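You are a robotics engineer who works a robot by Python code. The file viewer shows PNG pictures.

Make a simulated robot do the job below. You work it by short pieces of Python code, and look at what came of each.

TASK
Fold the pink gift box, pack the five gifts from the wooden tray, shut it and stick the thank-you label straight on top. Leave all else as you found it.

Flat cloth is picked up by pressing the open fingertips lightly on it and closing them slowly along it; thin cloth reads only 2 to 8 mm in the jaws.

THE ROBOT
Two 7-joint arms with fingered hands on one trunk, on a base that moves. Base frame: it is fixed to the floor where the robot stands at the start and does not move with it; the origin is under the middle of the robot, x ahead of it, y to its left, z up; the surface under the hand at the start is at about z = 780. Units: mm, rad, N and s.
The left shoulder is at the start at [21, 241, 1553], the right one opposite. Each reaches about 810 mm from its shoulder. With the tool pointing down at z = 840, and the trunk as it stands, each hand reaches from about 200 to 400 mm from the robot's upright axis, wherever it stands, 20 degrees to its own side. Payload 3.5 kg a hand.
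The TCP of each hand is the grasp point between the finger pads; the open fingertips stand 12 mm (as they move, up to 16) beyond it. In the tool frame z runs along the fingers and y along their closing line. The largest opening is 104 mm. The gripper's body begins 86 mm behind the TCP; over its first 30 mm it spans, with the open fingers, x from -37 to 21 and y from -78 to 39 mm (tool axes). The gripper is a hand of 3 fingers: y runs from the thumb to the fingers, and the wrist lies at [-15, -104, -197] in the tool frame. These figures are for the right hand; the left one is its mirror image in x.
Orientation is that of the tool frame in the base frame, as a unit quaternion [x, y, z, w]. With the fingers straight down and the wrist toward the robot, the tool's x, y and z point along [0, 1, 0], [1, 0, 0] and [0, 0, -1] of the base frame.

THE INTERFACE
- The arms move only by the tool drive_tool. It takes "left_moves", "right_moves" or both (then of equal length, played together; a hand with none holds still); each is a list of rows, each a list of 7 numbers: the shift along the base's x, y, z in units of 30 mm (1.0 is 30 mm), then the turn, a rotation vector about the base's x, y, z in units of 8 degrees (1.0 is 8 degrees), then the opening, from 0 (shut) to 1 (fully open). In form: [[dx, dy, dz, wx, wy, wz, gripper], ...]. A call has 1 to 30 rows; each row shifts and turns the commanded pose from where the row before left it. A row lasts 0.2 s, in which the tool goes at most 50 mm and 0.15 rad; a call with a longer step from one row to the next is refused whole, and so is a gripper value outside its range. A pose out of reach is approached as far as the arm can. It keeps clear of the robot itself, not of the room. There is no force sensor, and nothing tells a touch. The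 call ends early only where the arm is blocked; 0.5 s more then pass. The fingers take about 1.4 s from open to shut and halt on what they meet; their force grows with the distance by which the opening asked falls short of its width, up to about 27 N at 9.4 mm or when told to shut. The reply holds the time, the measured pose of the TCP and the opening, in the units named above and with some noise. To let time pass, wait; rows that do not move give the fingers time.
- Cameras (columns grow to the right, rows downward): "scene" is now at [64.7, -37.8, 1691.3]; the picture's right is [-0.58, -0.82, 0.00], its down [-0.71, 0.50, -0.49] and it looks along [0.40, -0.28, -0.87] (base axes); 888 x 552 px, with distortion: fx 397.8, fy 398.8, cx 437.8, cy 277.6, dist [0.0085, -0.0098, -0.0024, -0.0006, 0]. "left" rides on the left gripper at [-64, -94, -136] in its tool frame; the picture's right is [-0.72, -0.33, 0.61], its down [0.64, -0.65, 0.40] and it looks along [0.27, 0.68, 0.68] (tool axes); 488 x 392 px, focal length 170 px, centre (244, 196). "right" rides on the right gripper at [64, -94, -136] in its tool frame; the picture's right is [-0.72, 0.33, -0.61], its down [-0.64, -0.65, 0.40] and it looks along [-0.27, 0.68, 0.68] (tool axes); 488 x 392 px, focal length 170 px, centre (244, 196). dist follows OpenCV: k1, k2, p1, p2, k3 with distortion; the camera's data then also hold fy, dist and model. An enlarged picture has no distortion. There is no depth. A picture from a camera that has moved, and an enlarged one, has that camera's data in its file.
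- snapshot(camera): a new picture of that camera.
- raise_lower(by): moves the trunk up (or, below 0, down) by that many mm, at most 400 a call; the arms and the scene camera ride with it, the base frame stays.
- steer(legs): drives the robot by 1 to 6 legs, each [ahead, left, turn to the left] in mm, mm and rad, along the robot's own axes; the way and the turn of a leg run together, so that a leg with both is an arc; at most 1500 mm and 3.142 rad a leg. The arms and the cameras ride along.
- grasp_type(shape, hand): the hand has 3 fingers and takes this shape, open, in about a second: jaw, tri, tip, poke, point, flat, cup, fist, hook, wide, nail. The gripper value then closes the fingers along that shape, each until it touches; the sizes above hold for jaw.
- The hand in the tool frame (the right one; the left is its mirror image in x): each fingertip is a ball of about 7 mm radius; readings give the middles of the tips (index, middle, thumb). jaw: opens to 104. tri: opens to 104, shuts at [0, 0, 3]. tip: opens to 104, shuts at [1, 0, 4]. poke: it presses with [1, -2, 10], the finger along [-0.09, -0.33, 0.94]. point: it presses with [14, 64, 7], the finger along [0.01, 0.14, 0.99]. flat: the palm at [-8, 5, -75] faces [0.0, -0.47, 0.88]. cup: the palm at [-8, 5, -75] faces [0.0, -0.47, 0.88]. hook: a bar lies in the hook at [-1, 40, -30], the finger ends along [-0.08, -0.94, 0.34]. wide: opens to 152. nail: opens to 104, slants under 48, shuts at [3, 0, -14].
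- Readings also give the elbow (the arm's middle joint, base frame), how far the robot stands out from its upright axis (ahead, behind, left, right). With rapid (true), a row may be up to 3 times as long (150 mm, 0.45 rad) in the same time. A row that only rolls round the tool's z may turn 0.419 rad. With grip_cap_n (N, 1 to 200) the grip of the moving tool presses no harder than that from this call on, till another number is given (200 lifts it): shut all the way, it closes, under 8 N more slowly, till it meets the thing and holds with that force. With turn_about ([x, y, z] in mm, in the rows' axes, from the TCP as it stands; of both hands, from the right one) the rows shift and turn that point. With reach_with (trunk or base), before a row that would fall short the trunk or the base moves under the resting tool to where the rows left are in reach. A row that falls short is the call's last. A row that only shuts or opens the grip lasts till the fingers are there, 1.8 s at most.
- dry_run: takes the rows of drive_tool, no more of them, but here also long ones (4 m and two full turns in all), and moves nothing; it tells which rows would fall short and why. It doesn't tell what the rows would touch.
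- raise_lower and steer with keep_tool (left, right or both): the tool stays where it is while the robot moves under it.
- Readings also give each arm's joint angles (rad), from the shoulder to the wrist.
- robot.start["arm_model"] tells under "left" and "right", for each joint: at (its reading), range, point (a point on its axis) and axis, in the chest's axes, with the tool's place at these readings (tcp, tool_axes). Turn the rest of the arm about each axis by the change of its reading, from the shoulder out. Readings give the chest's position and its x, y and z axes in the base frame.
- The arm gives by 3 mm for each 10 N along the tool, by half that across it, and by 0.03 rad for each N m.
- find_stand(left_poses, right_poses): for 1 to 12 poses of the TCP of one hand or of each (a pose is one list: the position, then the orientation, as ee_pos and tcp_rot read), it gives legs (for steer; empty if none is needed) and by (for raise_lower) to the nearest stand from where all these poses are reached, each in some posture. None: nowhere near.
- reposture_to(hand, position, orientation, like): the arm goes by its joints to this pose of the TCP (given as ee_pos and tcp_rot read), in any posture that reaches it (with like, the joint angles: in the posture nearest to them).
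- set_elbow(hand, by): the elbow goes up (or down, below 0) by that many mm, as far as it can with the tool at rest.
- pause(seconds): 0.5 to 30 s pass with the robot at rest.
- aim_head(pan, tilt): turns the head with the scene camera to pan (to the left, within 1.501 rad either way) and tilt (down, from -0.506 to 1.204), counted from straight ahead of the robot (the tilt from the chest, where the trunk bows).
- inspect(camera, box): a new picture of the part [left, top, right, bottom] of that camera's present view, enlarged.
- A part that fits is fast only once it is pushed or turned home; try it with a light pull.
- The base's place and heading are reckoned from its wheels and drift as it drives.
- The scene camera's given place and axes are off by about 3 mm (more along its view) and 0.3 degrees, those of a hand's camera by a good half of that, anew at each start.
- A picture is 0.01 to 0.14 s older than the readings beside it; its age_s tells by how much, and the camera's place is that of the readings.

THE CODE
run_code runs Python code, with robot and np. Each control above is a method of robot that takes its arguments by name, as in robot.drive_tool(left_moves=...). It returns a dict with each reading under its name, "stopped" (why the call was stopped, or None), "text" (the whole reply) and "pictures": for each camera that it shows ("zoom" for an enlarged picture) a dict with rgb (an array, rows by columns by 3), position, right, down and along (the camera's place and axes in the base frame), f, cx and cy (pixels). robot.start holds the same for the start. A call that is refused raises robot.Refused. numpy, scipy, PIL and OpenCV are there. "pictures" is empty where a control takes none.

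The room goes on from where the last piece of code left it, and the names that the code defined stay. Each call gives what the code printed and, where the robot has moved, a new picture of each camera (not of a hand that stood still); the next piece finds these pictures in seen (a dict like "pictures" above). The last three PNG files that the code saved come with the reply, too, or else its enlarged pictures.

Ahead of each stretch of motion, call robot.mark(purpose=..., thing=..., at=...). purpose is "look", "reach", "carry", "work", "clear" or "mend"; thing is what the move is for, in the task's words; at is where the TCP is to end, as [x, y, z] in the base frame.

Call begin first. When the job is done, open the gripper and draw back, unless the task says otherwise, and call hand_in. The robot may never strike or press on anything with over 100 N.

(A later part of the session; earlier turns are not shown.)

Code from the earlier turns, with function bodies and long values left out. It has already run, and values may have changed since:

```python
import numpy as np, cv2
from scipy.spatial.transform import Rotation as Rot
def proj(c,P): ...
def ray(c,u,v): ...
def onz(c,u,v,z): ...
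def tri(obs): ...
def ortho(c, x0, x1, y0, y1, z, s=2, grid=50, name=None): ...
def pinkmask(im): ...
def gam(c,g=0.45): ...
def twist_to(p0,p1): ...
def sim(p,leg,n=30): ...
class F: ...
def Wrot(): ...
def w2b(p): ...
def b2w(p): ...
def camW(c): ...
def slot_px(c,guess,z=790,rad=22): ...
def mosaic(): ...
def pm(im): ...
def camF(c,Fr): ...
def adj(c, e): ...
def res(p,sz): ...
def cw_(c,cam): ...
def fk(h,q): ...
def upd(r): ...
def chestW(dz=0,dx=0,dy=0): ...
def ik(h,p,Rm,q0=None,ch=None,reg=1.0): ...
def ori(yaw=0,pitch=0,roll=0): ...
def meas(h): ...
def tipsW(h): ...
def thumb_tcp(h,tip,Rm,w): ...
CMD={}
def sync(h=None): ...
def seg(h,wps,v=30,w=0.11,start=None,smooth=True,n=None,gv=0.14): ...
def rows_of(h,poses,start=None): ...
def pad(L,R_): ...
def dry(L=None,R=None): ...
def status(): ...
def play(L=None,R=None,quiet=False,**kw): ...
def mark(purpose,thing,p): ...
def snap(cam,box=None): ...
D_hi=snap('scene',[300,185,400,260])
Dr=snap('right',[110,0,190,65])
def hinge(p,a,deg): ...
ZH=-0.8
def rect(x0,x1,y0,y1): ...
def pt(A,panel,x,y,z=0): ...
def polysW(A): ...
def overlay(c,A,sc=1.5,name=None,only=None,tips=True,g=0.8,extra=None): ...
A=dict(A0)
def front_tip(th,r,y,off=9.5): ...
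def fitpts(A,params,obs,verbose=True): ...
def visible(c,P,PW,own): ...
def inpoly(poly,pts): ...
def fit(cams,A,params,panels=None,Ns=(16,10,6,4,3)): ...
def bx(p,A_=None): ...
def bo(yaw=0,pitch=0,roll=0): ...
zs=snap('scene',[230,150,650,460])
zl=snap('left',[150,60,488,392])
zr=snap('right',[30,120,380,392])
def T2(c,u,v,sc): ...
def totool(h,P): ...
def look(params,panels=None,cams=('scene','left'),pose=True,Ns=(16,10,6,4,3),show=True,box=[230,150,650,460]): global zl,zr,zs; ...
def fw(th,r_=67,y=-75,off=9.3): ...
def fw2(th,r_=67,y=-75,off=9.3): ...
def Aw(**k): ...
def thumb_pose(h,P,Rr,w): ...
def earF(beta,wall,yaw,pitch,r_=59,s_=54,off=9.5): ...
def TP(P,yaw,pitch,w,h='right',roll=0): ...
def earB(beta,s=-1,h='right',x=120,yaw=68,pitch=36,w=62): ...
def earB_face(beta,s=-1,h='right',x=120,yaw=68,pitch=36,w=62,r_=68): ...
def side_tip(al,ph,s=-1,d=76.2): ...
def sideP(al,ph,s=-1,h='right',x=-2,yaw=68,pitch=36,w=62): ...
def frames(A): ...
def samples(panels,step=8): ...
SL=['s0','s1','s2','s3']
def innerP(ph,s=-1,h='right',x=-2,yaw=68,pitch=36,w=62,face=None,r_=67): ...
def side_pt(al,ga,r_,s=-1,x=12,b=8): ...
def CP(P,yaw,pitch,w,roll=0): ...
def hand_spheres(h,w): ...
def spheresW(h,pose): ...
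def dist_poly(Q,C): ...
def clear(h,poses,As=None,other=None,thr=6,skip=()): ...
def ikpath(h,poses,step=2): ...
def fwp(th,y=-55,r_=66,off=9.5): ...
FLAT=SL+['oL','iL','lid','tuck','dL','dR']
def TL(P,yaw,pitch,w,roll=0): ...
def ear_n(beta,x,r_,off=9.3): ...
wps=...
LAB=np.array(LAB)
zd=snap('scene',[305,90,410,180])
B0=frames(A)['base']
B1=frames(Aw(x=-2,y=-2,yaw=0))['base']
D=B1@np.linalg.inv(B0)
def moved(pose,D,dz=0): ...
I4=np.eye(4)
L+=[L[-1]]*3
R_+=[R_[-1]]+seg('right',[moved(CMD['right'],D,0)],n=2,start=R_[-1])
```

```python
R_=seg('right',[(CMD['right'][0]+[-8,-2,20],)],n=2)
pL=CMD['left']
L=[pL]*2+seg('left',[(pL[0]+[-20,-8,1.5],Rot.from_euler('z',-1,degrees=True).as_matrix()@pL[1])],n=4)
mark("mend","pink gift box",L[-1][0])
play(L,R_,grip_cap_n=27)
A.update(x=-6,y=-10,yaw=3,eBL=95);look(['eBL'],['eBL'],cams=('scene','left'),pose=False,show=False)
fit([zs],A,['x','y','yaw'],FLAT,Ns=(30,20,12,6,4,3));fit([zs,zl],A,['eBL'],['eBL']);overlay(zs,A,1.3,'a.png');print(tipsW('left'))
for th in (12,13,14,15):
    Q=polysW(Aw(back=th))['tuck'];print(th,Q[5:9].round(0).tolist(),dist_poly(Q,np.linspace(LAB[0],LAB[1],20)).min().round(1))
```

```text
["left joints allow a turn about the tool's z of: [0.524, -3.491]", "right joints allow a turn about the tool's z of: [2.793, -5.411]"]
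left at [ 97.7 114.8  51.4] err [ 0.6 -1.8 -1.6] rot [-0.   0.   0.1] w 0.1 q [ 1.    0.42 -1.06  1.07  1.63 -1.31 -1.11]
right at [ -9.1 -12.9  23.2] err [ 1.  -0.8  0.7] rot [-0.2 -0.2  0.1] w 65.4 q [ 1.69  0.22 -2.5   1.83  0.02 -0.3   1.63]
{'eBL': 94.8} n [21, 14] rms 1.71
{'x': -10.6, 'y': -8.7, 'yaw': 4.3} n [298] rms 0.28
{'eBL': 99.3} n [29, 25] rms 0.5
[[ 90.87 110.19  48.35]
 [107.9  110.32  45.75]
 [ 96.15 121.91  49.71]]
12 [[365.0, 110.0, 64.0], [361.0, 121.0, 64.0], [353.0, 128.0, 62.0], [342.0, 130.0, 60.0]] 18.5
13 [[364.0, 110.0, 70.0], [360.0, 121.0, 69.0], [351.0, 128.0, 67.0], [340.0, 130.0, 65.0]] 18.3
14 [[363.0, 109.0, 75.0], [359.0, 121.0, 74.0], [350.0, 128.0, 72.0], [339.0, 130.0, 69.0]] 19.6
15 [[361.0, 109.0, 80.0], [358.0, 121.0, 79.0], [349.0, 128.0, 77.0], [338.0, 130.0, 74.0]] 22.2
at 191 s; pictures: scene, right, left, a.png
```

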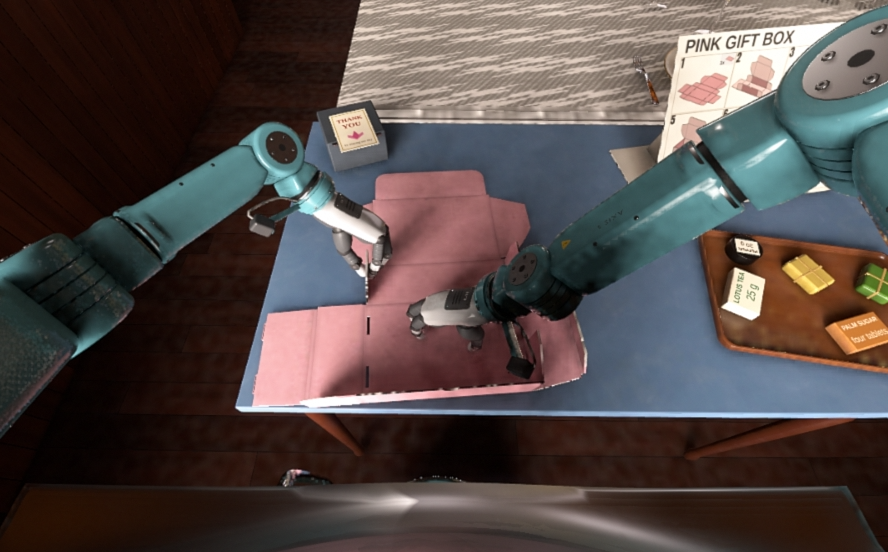

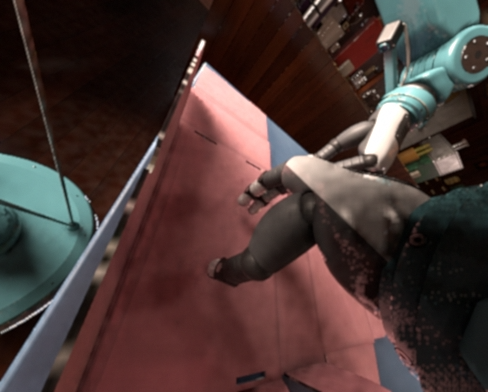

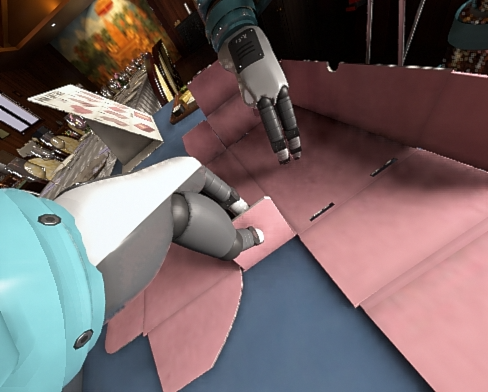

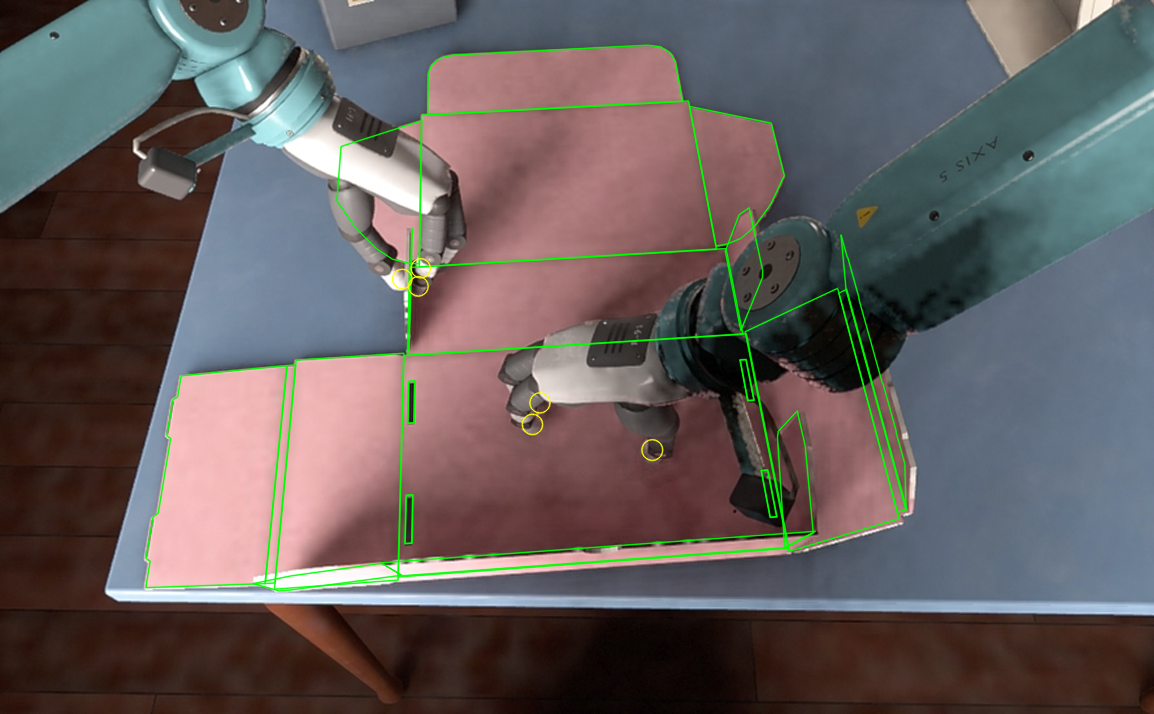

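```python
def finP(th,r_=36.4,s_=49.8,y=126.5):
    t=np.radians(th);roll=np.interp(th,[0,88],[-12,42]);Rr=bo(-90,0,roll)
    P=bx([81+r_*np.cos(t)-s_*np.sin(t),y,-0.8+r_*np.sin(t)+s_*np.cos(t)+1.0])
    return (P-3.2*Rr[:,2],Rr,0.0)
R_=seg('right',[CP([0,-8,16],70,0,68),CP([0,-8,3],70,0,68)+(6,)],v=10)
L0=seg('left',[finP(0)],n=len(R_))
ths=[5,12,20,29,38,47,56,65,73,80,85,88];L1=[finP(t) for t in ths]
A['eBL']=90
clear('left',L1,[Aw(back=t) for t in ths],other=[R_[-1]],skip=('eBL',));clear('right',[R_[-1]]*len(ths),[Aw(back=t) for t in ths],other=L1,skip=('base',));ikpath('left',L0+L1);dry(L0+L1,R_)
mark("work","pink gift box",L1[-1][0])
play(L0+L1,R_,grip_cap_n=15)
A['back']=87
look(['back','lid'],['back','lid','tuck','dL','dR','eBR'],cams=('scene',),pose=SL+['oL','iL'],box=[200,0,700,460],Ns=(30,20,12,6,4));print(tipsW('left'))
overlay(zl,A,2.2,'b.png',g=0.8);overlay(zr,A,2.2,'c.png',g=0.7);
```

```text
clear left 12 {}
clear right 12 {'table': (-7.0, 'tip', 0)}
ik left max err 0.0 q end [ 0.22  0.79 -0.91  2.12  0.23 -0.62 -0.57] elbow [-279.  441.  236.]
DRY 15 every row is in reach
left fingertips at the last pose, as now bent (base frame): [[452.0, -560.0, 814.0], [452.0, -548.0, 826.0], [440.0, -556.0, 819.0]]
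right fingertips at the last pose, as now bent (base frame): [[537.0, -594.0, 782.0], [545.0, -579.0, 782.0], [613.0, -628.0, 783.0]]
["left joints allow a turn about the tool's z of: [3.665, -1.047]", "right joints allow a turn about the tool's z of: [2.967, -2.618]"]
left at [ 11.1 116.6  45.4] err [ 0.8 -3.2  4.7] rot [-0.4 -0.6 -0.1] w 0.1 q [ 0.29  0.82 -0.99  2.12  0.18 -0.61 -0.47]
right at [-12.4 -15.5  12.4] err [-2.5  1.1  9.4] rot [ 0.2 -0.4  0.8] w 68.8 q [ 1.65  0.23 -2.49  1.78 -0.02 -0.25  1.6 ]
{'x': -23.4, 'y': -10.8, 'yaw': 3.7} n [82] rms 0.39
{'back': 87.3, 'lid': -46.9} n [122] rms 0.88
[[ 12.28 111.49  40.38]
 [ 21.89 112.68  49.66]
 [ 13.38 124.04  44.44]]
at 194 s; pictures: scene, right, left, a.png, b.png, c.png
```

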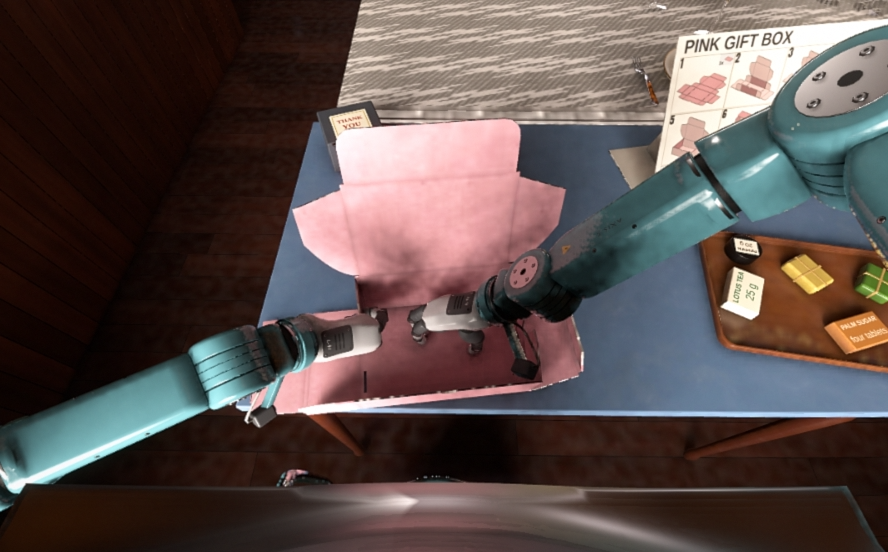

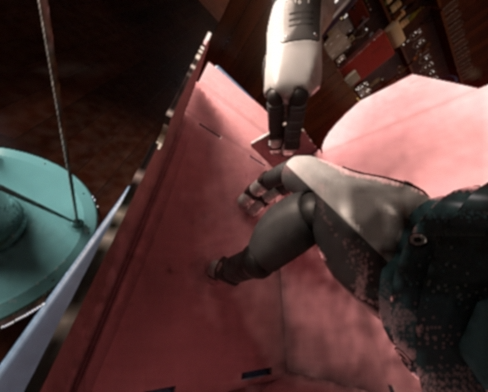

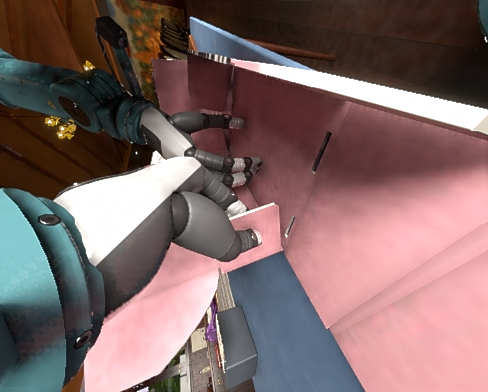

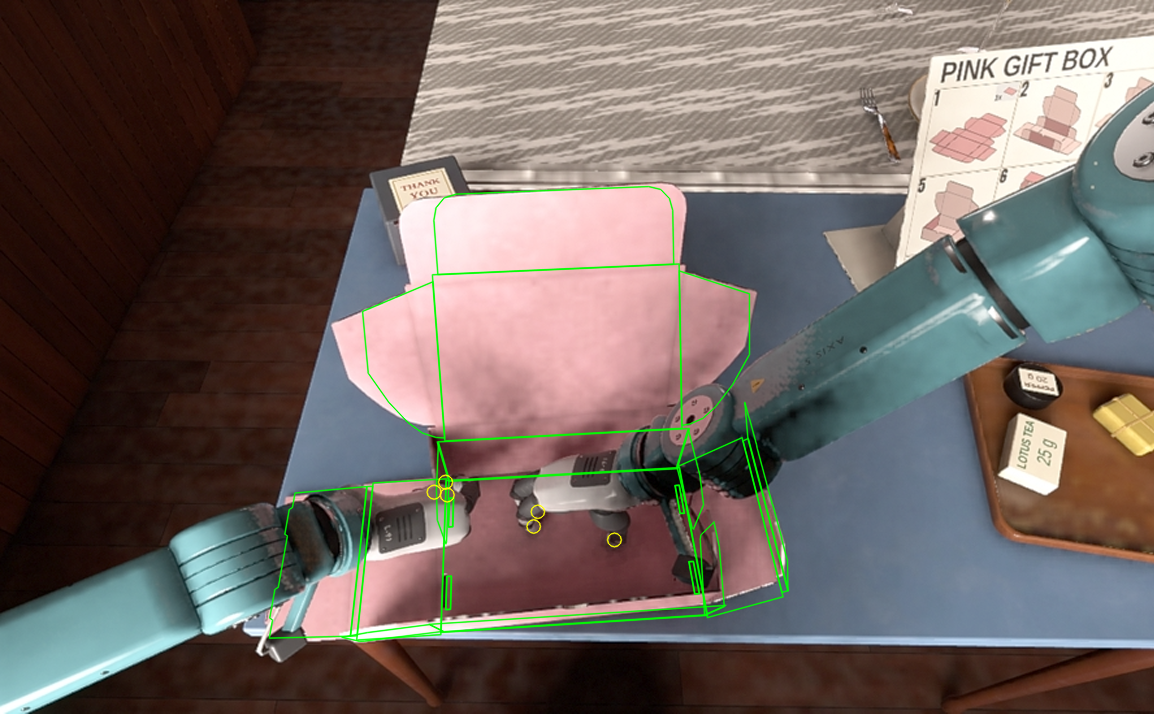

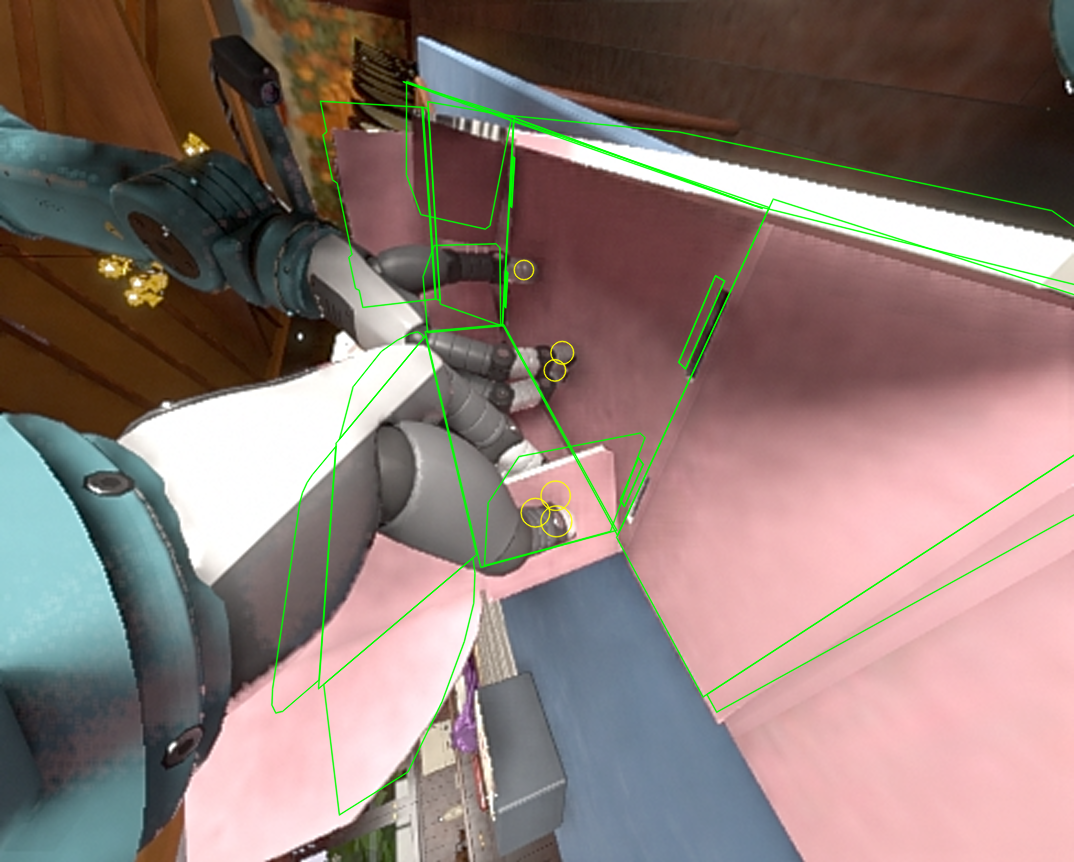

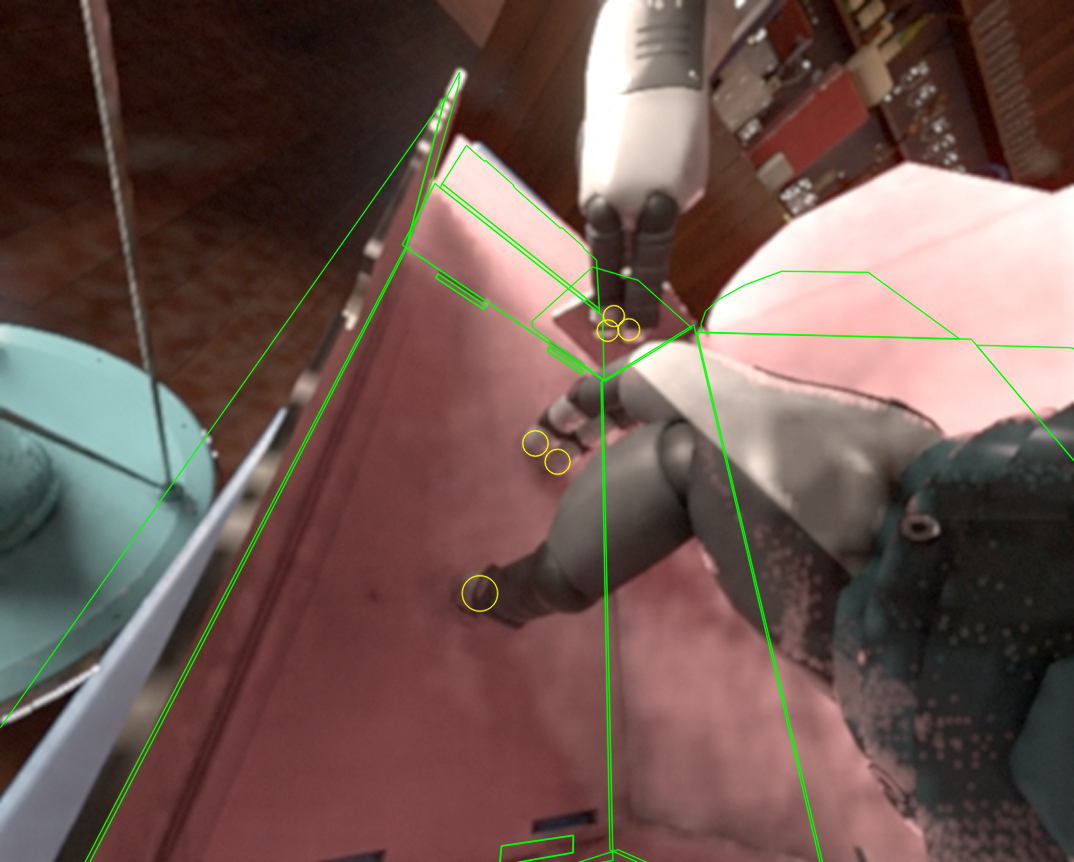

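```python
zs=snap('scene',[230,100,640,440]);overlay(zs,None,1.5,'a.png')
overlay(zl,None,2.2,'b.png',g=0.8);overlay(zr,None,2.2,'c.png',g=0.7);
```

```text
at 194 s; pictures: a.png, b.png, c.png
```

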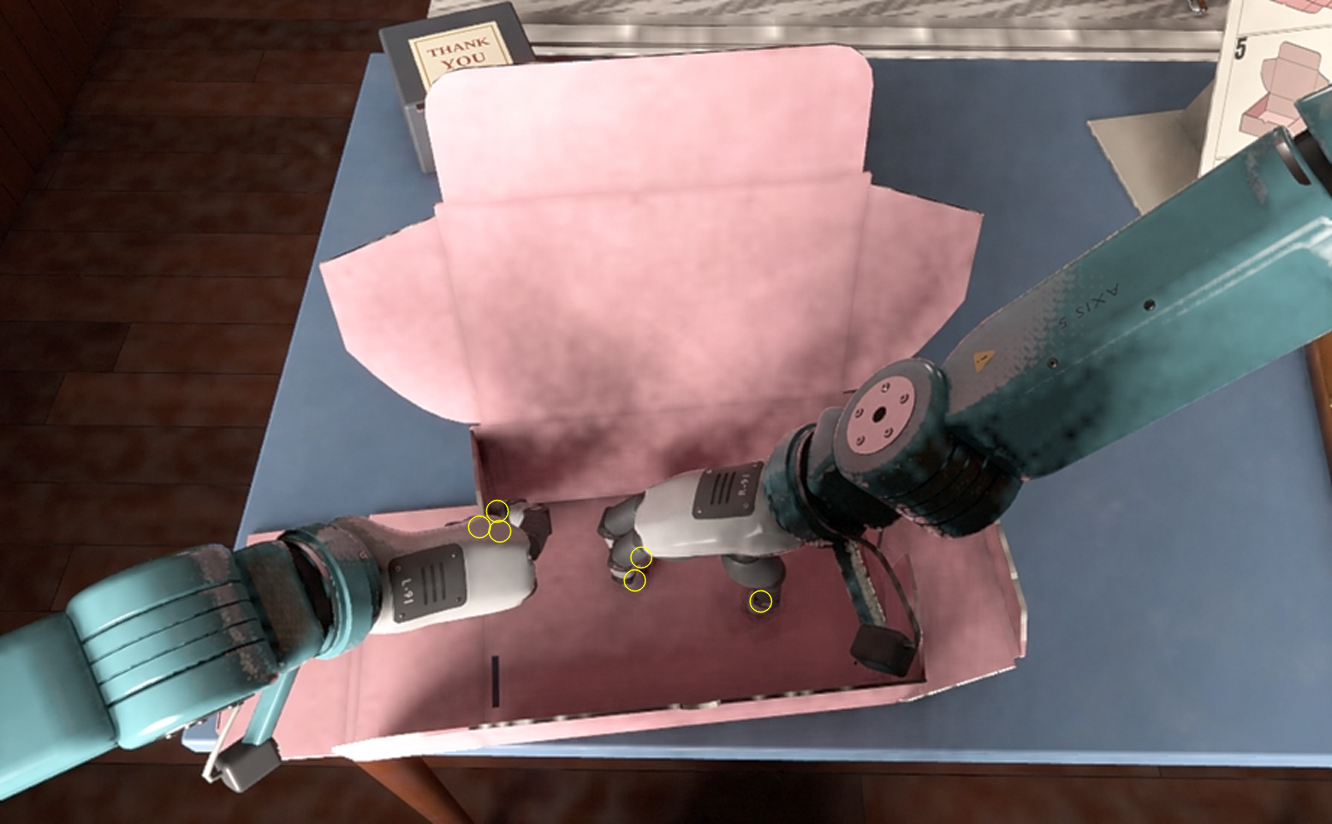

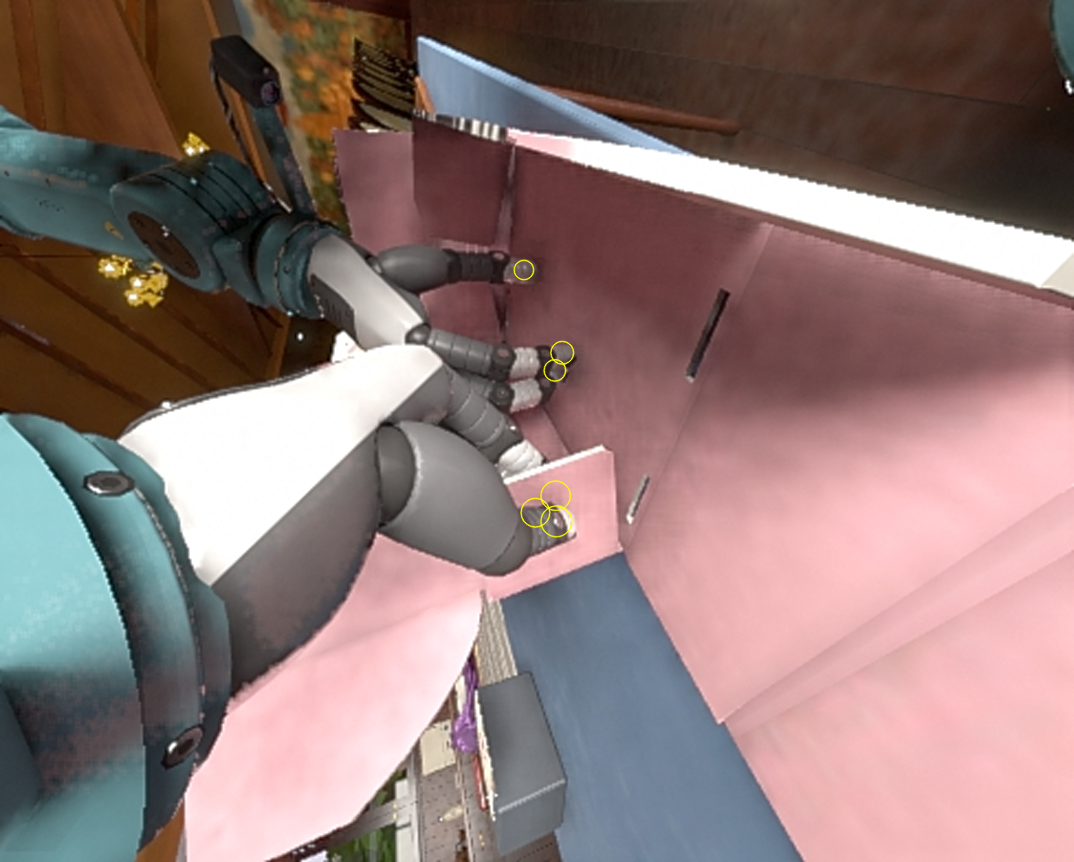

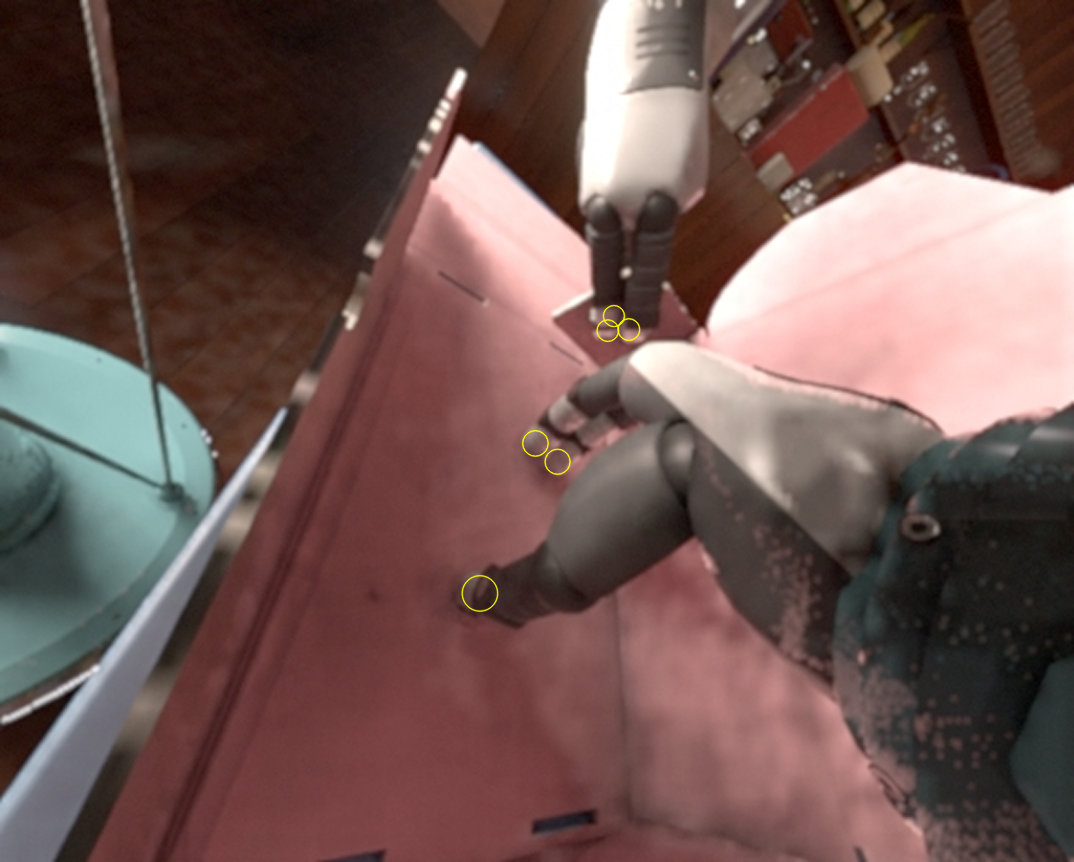

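```python
def O(c,sc,k,xy,u,v): return (c,k,xy,np.array([(u+.5)/sc-.5,(v+.5)/sc-.5]))
obs=[O(zs,1.5,'base',(-43,121.7),495,681),O(zs,1.5,'dL',(287.5,186),320,264),O(zs,1.5,'dR',(287.5,-186),983,214),O(zs,1.5,'dL',(229,186),346,349),O(zs,1.5,'dR',(229,-186),965,300),
O(zs,1.5,'lid',(318.5,117.7),435,204),O(zs,1.5,'lid',(318.5,-117.7),871,173),O(zs,1.5,'back',(159,125.3),472,426),O(zs,1.5,'front',(-159,-125.3),926,681),O(zs,1.5,'oR',(-83,-207),1016,666),
O(zl,2.2,'base',(-43,121.7),708,334),O(zl,2.2,'base',(43,121.7),638,499),O(zl,2.2,'oL',(83,207),721,721),O(zl,2.2,'eBL',(86,201),608,448),
O(zr,2.2,'base',(43,-121.7),563,822),O(zr,2.2,'base',(-43,121.7),463,287),O(zr,2.2,'dL',(229,186),906,163),O(zr,2.2,'eBL',(86,201),553,316)]
A.update(back=65,lid=-5)
fitpts(A,['x','y','yaw','back','lid','front','eBL','oR'],obs)
fit([zs],A,['tuck','dL','dR'],['tuck','dL','dR'])
overlay(zs,A,1.5,'a.png');overlay(zl,A,2.2,'b.png',g=0.8)
def inpanel(k,P): return (np.linalg.inv(frames(A)[k])@np.r_[P,1])[:3]
print([inpanel('eBL',t) for t in tipsW('left')],[inpanel('base',t) for t in tipsW('right')])
```

```text
{'x': -17.3, 'y': -4.7, 'yaw': 6.0, 'back': 75.6, 'lid': -1.1, 'front': 81.1, 'eBL': 95.0, 'oR': 41.9} [  0.4  -0.   -0.1   0.3  -0.1   0.2   0.6  -0.1  -0.4  -0.6  -0.2   0.6   0.1   0.1  -1.    1.   -0.2   0.   -0.3   0.8  -1.9   0.3  -0.5  -1.4  -1.4  -0.3
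  -0.1  -0.2   0.   -2.5   0.7   1.1 -51.3  27.8  -0.4  -0.4]
{'tuck': 2.1, 'dL': 1.4, 'dR': -0.1} n [84] rms 0.48
[array([111.05, 174.71,   7.67]), array([122.44, 167.66,   8.11]), array([115.57, 172.31,  -4.53])] [array([12.73, 29.13,  8.1 ]), array([28.44, 23.46,  8.6 ]), array([-10.9 , -51.02,   9.76])]
at 194 s; pictures: a.png, b.png
```

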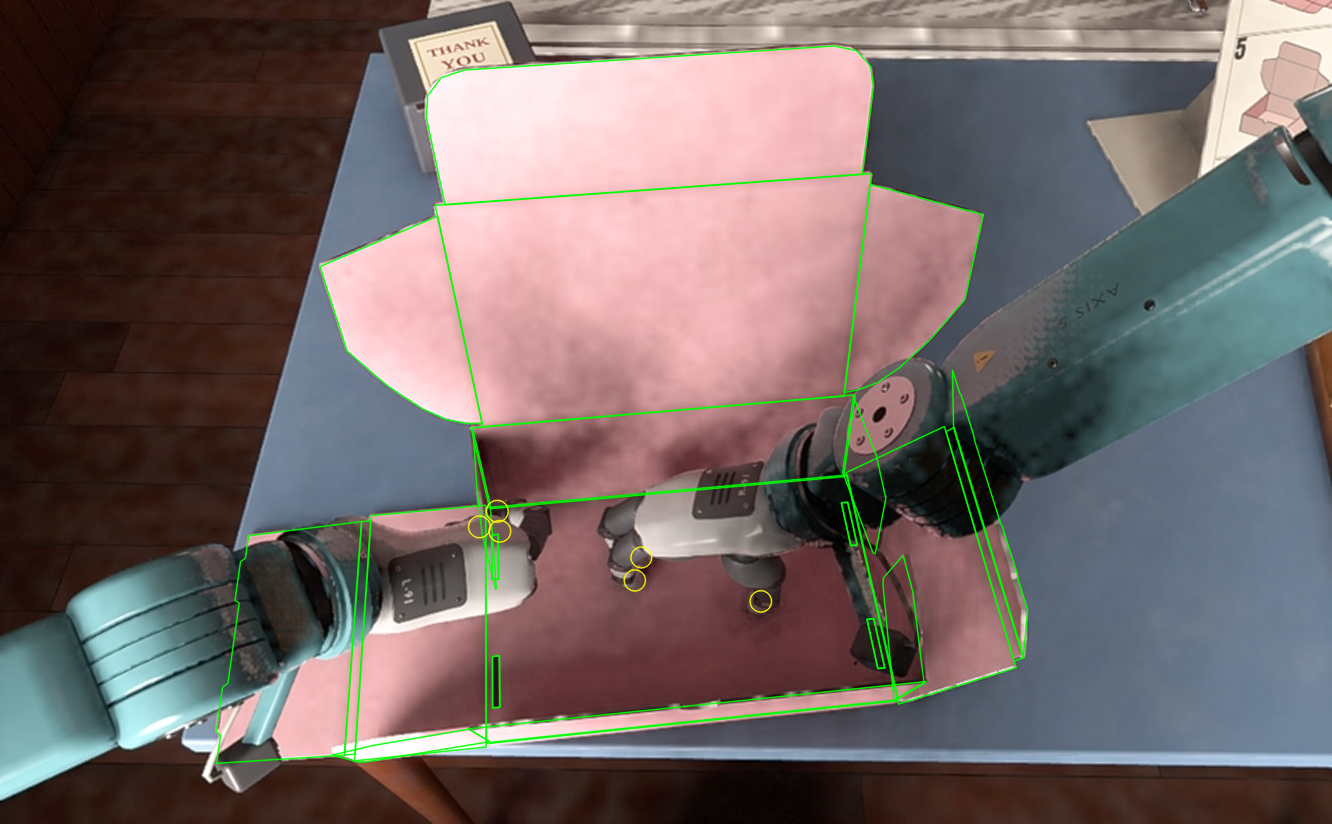

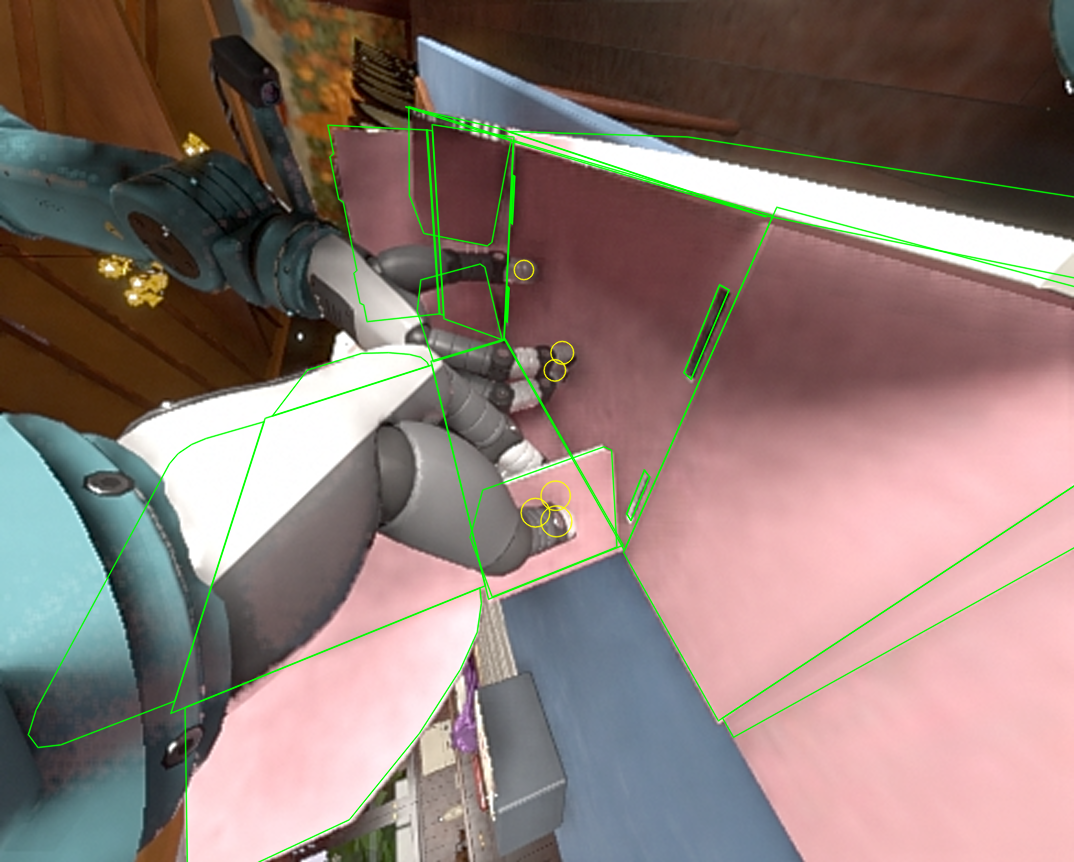

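```python
def about_back(pose,deg):
    B=frames(A)['base'];D=B@hinge([81,0,ZH],[0,-1,0],deg)@np.linalg.inv(B);return moved(pose,D)
L=[about_back(CMD['left'],d) for d in(3,6.5,10,13)]
clear('left',L,[Aw(back=75.6+d) for d in(3,6.5,10,13)],skip=('eBL',));dry(L)
mark("work","pink gift box",L[-1][0])
play(L,grip_cap_n=27)
A['back']=88
LIDP=['back','lid','tuck','dL','dR']
zs=snap('scene',[220,40,650,440]);zl=snap('left');zr=snap('right')
fit([zs,zl,zr],A,['x','y','yaw','back','lid','front'],SL+LIDP+['oL','iL','front','oR'],Ns=(16,10,6,4,3))
overlay(zs,A,1.5,'a.png');overlay(zl,A,2.2,'b.png',g=0.8);print([inpanel('eBL',t) for t in tipsW('left')])
```

```text
clear left 4 {}
DRY 4 every row is in reach
left fingertips at the last pose, as now bent (base frame): [[451.0, -565.0, 806.0], [452.0, -557.0, 818.0], [439.0, -562.0, 812.0]]
["left joints allow a turn about the tool's z of: [3.316, -0.873]"]
left at [  4.2 116.4  35.3] err [ 2.2 -2.5  4.8] rot [-0.3 -0.6 -0.3] w 0.1 q [ 0.03  0.73 -0.85  2.07 -0.24 -0.45 -0.45]
right at [-11.7 -14.8  11.4] err [-1.7  1.8  8.4] rot [ 0.4 -0.4  0.7] w 66.7 q [ 1.65  0.23 -2.49  1.78 -0.02 -0.25  1.6 ]
{'x': -17.4, 'y': -4.4, 'yaw': 6.0, 'back': 88.6, 'lid': -0.7, 'front': 80.8} n [317, 146, 194] rms 0.46
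[array([108.3 , 174.  ,   7.12]), array([123.65, 165.45,   8.7 ]), array([114.55, 171.22,  -3.71])]
at 195 s; pictures: scene, left, a.png, b.png
```

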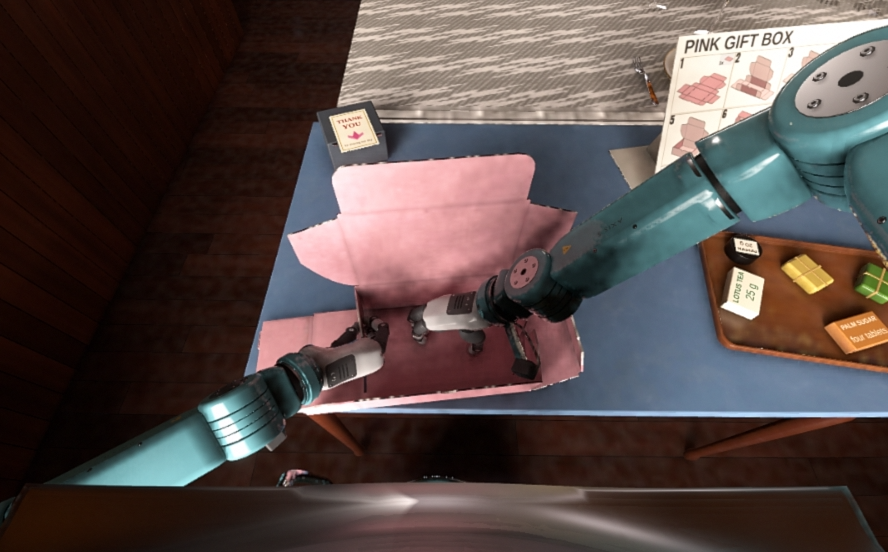

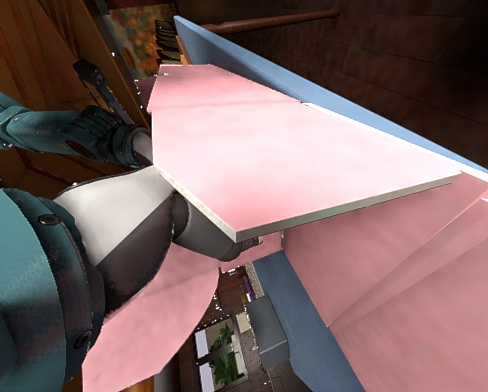

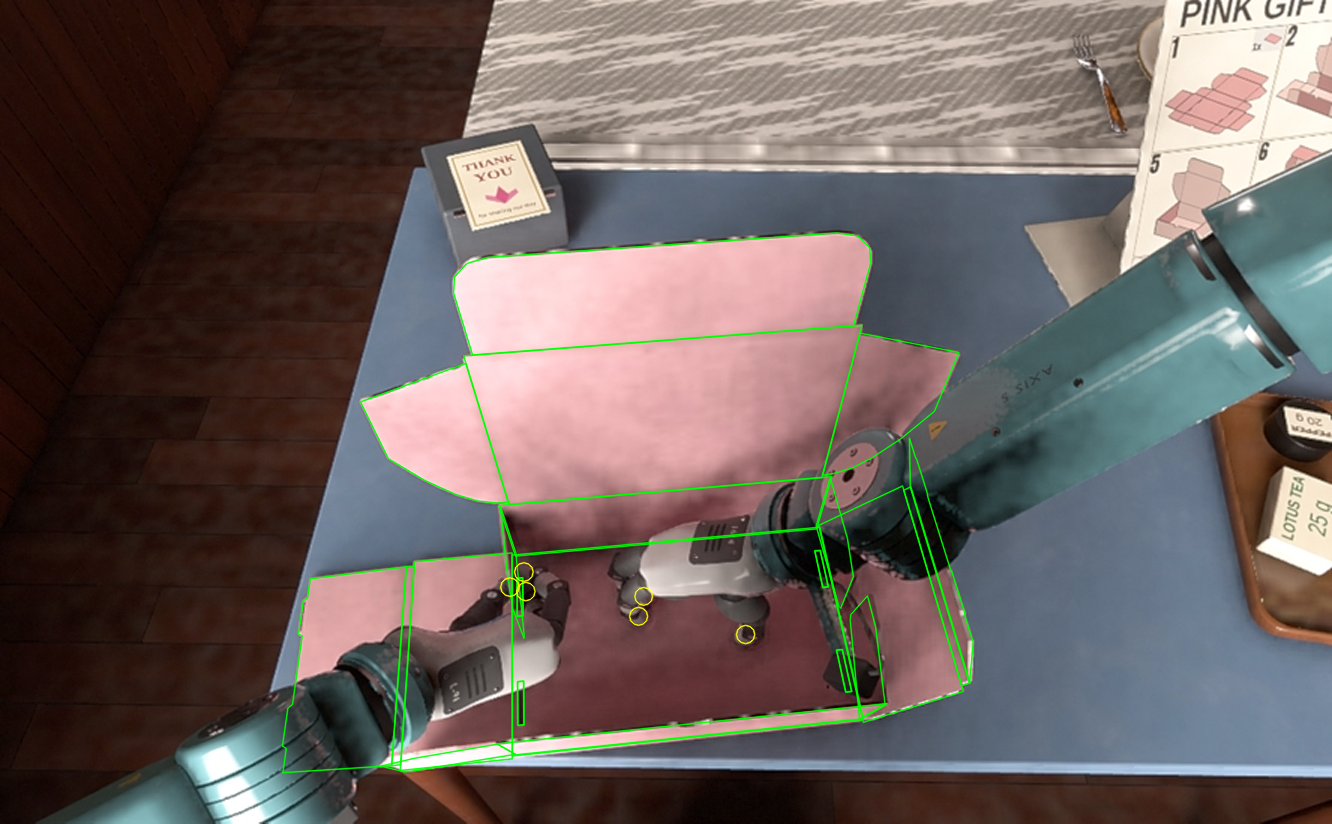

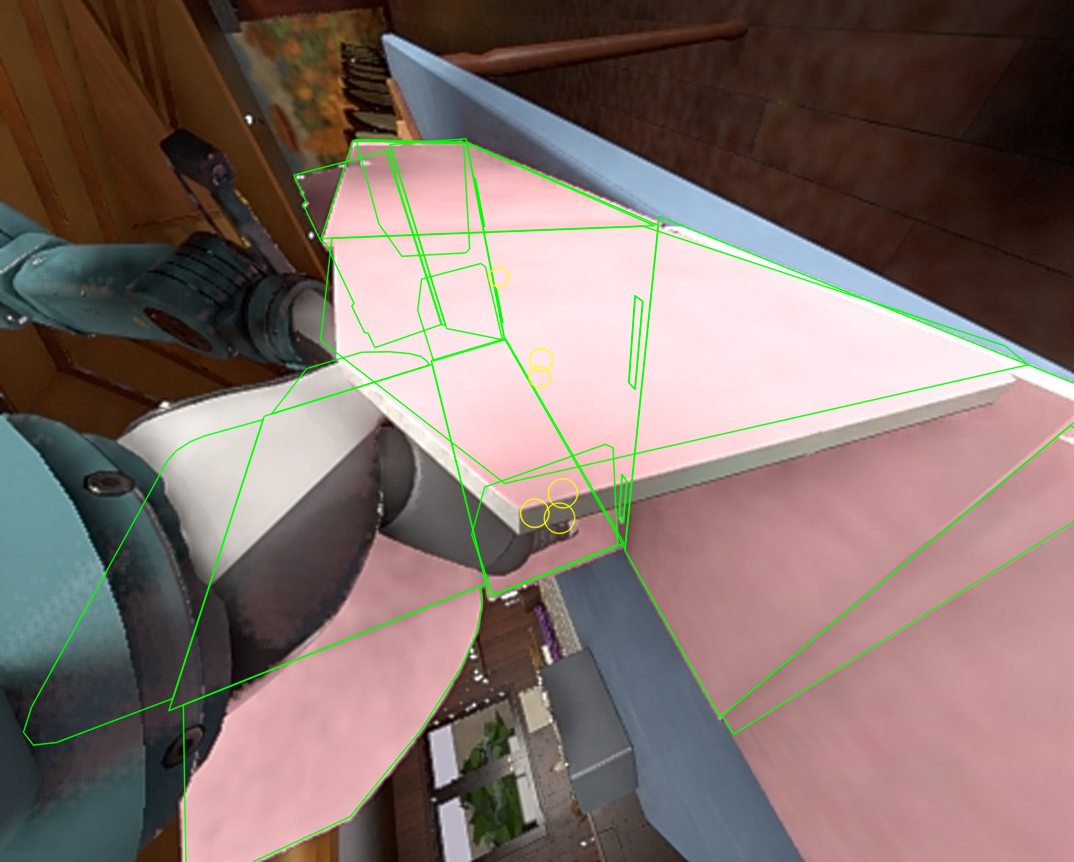

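```python
def UZ(u,z,x=0,s=-1): return np.array([x,s*(128+u),z])
def outer_th(al,r_=66,off=11,x=0,s=-1):
    a=np.radians(al);return UZ(r_*np.cos(a)+off*np.sin(a),-0.8+r_*np.sin(a)-off*np.cos(a),x,s)
A.update(oR=42,pR=63,qR=-25)
wps=[CP([-4,-12,45],70,2,72)+(25,),CP([-10,-45,135],72,14,88),CP([-8,-125,178],73,34,104),TP(outer_th(42)+[0,-26,42],74,52,104),TP(outer_th(42)+[0,-20,2],74,55,104)+(20,),TP(outer_th(42)+[0,-5,0],74,55,104)+(12,)]
R_=seg('right',wps,v=32);clear('right',R_,thr=12);ikpath('right',R_);dry(None,R_)
als=[50,60,70,80,89];R2=seg('right',[TP(outer_th(a),np.interp(a,[42,89],[74,84]),55,104) for a in als],v=12,start=R_[-1],n=6)
clear('right',R2,[Aw(oR=a) for a in np.linspace(42,89,7)[1:]],thr=12);dry(None,R_+R2);
```

```text
clear right 14 {'iR': (1.6, 'thumb', 7), 'oR': (5.2, 'thumb', 13), 'bR': (8.3, 'thumb', 13)}
ik right max err 0.0 q end [ 0.99  0.93 -1.82  1.36  0.34  1.1   0.54] elbow [-176. -466.  326.]
DRY 14 every row is in reach
right fingertips at the last pose, as now bent (base frame): [[693.0, -617.0, 899.0], [700.0, -600.0, 900.0], [741.0, -630.0, 832.0]]
clear right 6 {'oR': (1.1, 'thumb', 5), 'bR': (7.6, 'thumb', 5), 'iR': (7.2, 'tip', 2), 'eBR': (3.0, 'thumb', 5), 'eFR': (5.6, 'thumb', 5)}
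DRY 20 every row is in reach
right fingertips at the last pose, as now bent (base frame): [[642.0, -621.0, 929.0], [646.0, -604.0, 930.0], [691.0, -626.0, 861.0]]
at 195 s; pictures: scene
```

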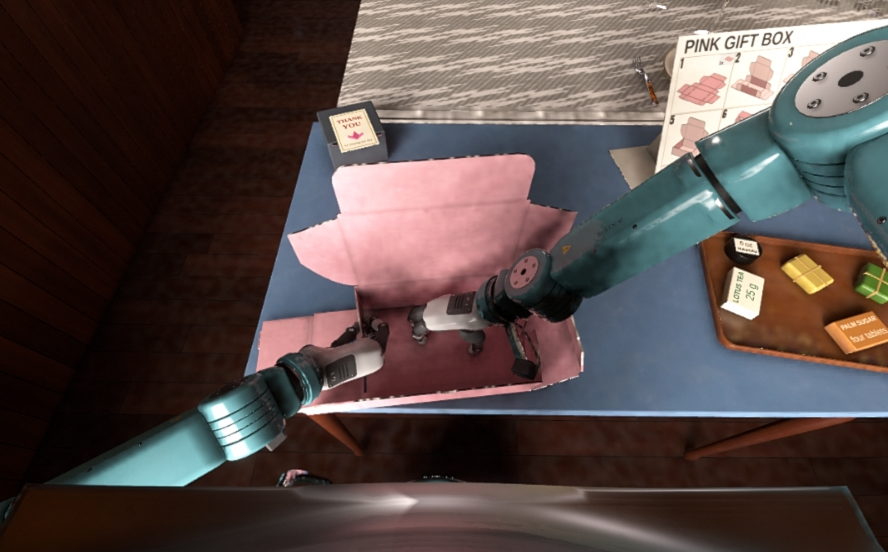

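```python
wps=[CP([-4,-12,45],70,2,72)+(25,),CP([-10,-48,148],72,14,88),CP([-8,-130,196],73,32,104),TP(outer_th(42)+[0,-34,80],74,48,104),TP(outer_th(42)+[0,-22,6],74,55,104)+(24,),TP(outer_th(42)+[0,-5,0],74,55,104)+(12,)]
R_=seg('right',wps,v=32);clear('right',R_,thr=12)
mark("reach","pink gift box",R_[-1][0])
play(None,R_)
def look2(params,panels,box=[220,40,650,440],Ns=(16,10,6,4,3),cams='slr'):
    global zs,zl,zr
    zs=snap('scene',box);zl=snap('left');zr=snap('right')
    fit([dict(s=zs,l=zl,r=zr)[k] for k in cams],A,params,panels,Ns=Ns);overlay(zs,A,1.5,'a.png');overlay(zr,A,2.2,'b.png',g=0.7)
look2(['x','y','yaw','back','lid','front','oR','pR','eBR','eFR'],SL+LIDP+['oL','iL','front','oR','iR','eBR','eFR'],cams='sr')
```

```text
clear right 16 {'base': (11.2, 'thumb', 0), 'bR': (8.3, 'thumb', 15), 'iR': (10.1, 'thumbIP', 15), 'oR': (5.2, 'thumb', 15)}
["right joints allow a turn about the tool's z of: [1.222, -3.84]"]
left at [  4.5 116.1  35.3] err [ 2.5 -2.8  4.8] rot [-0.4 -0.4 -0.3] w 0.1 q [ 0.03  0.73 -0.85  2.08 -0.24 -0.45 -0.45]
right at [   6.5 -163.2   85. ] err [-1.5 -2.3  0.1] rot [-0.1 -0.3 -0. ] w 103.6 q [ 0.97  0.95 -1.79  1.38  0.32  1.09  0.55]
{'x': -16.7, 'y': -4.6, 'yaw': 6.0, 'back': 89.4, 'lid': -1.4, 'front': 80.0, 'oR': 41.4, 'pR': 63.5, 'eBR': 87.4, 'eFR': 84.3} n [431, 158] rms 0.43
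at 199 s; pictures: scene, right, a.png, b.png
```

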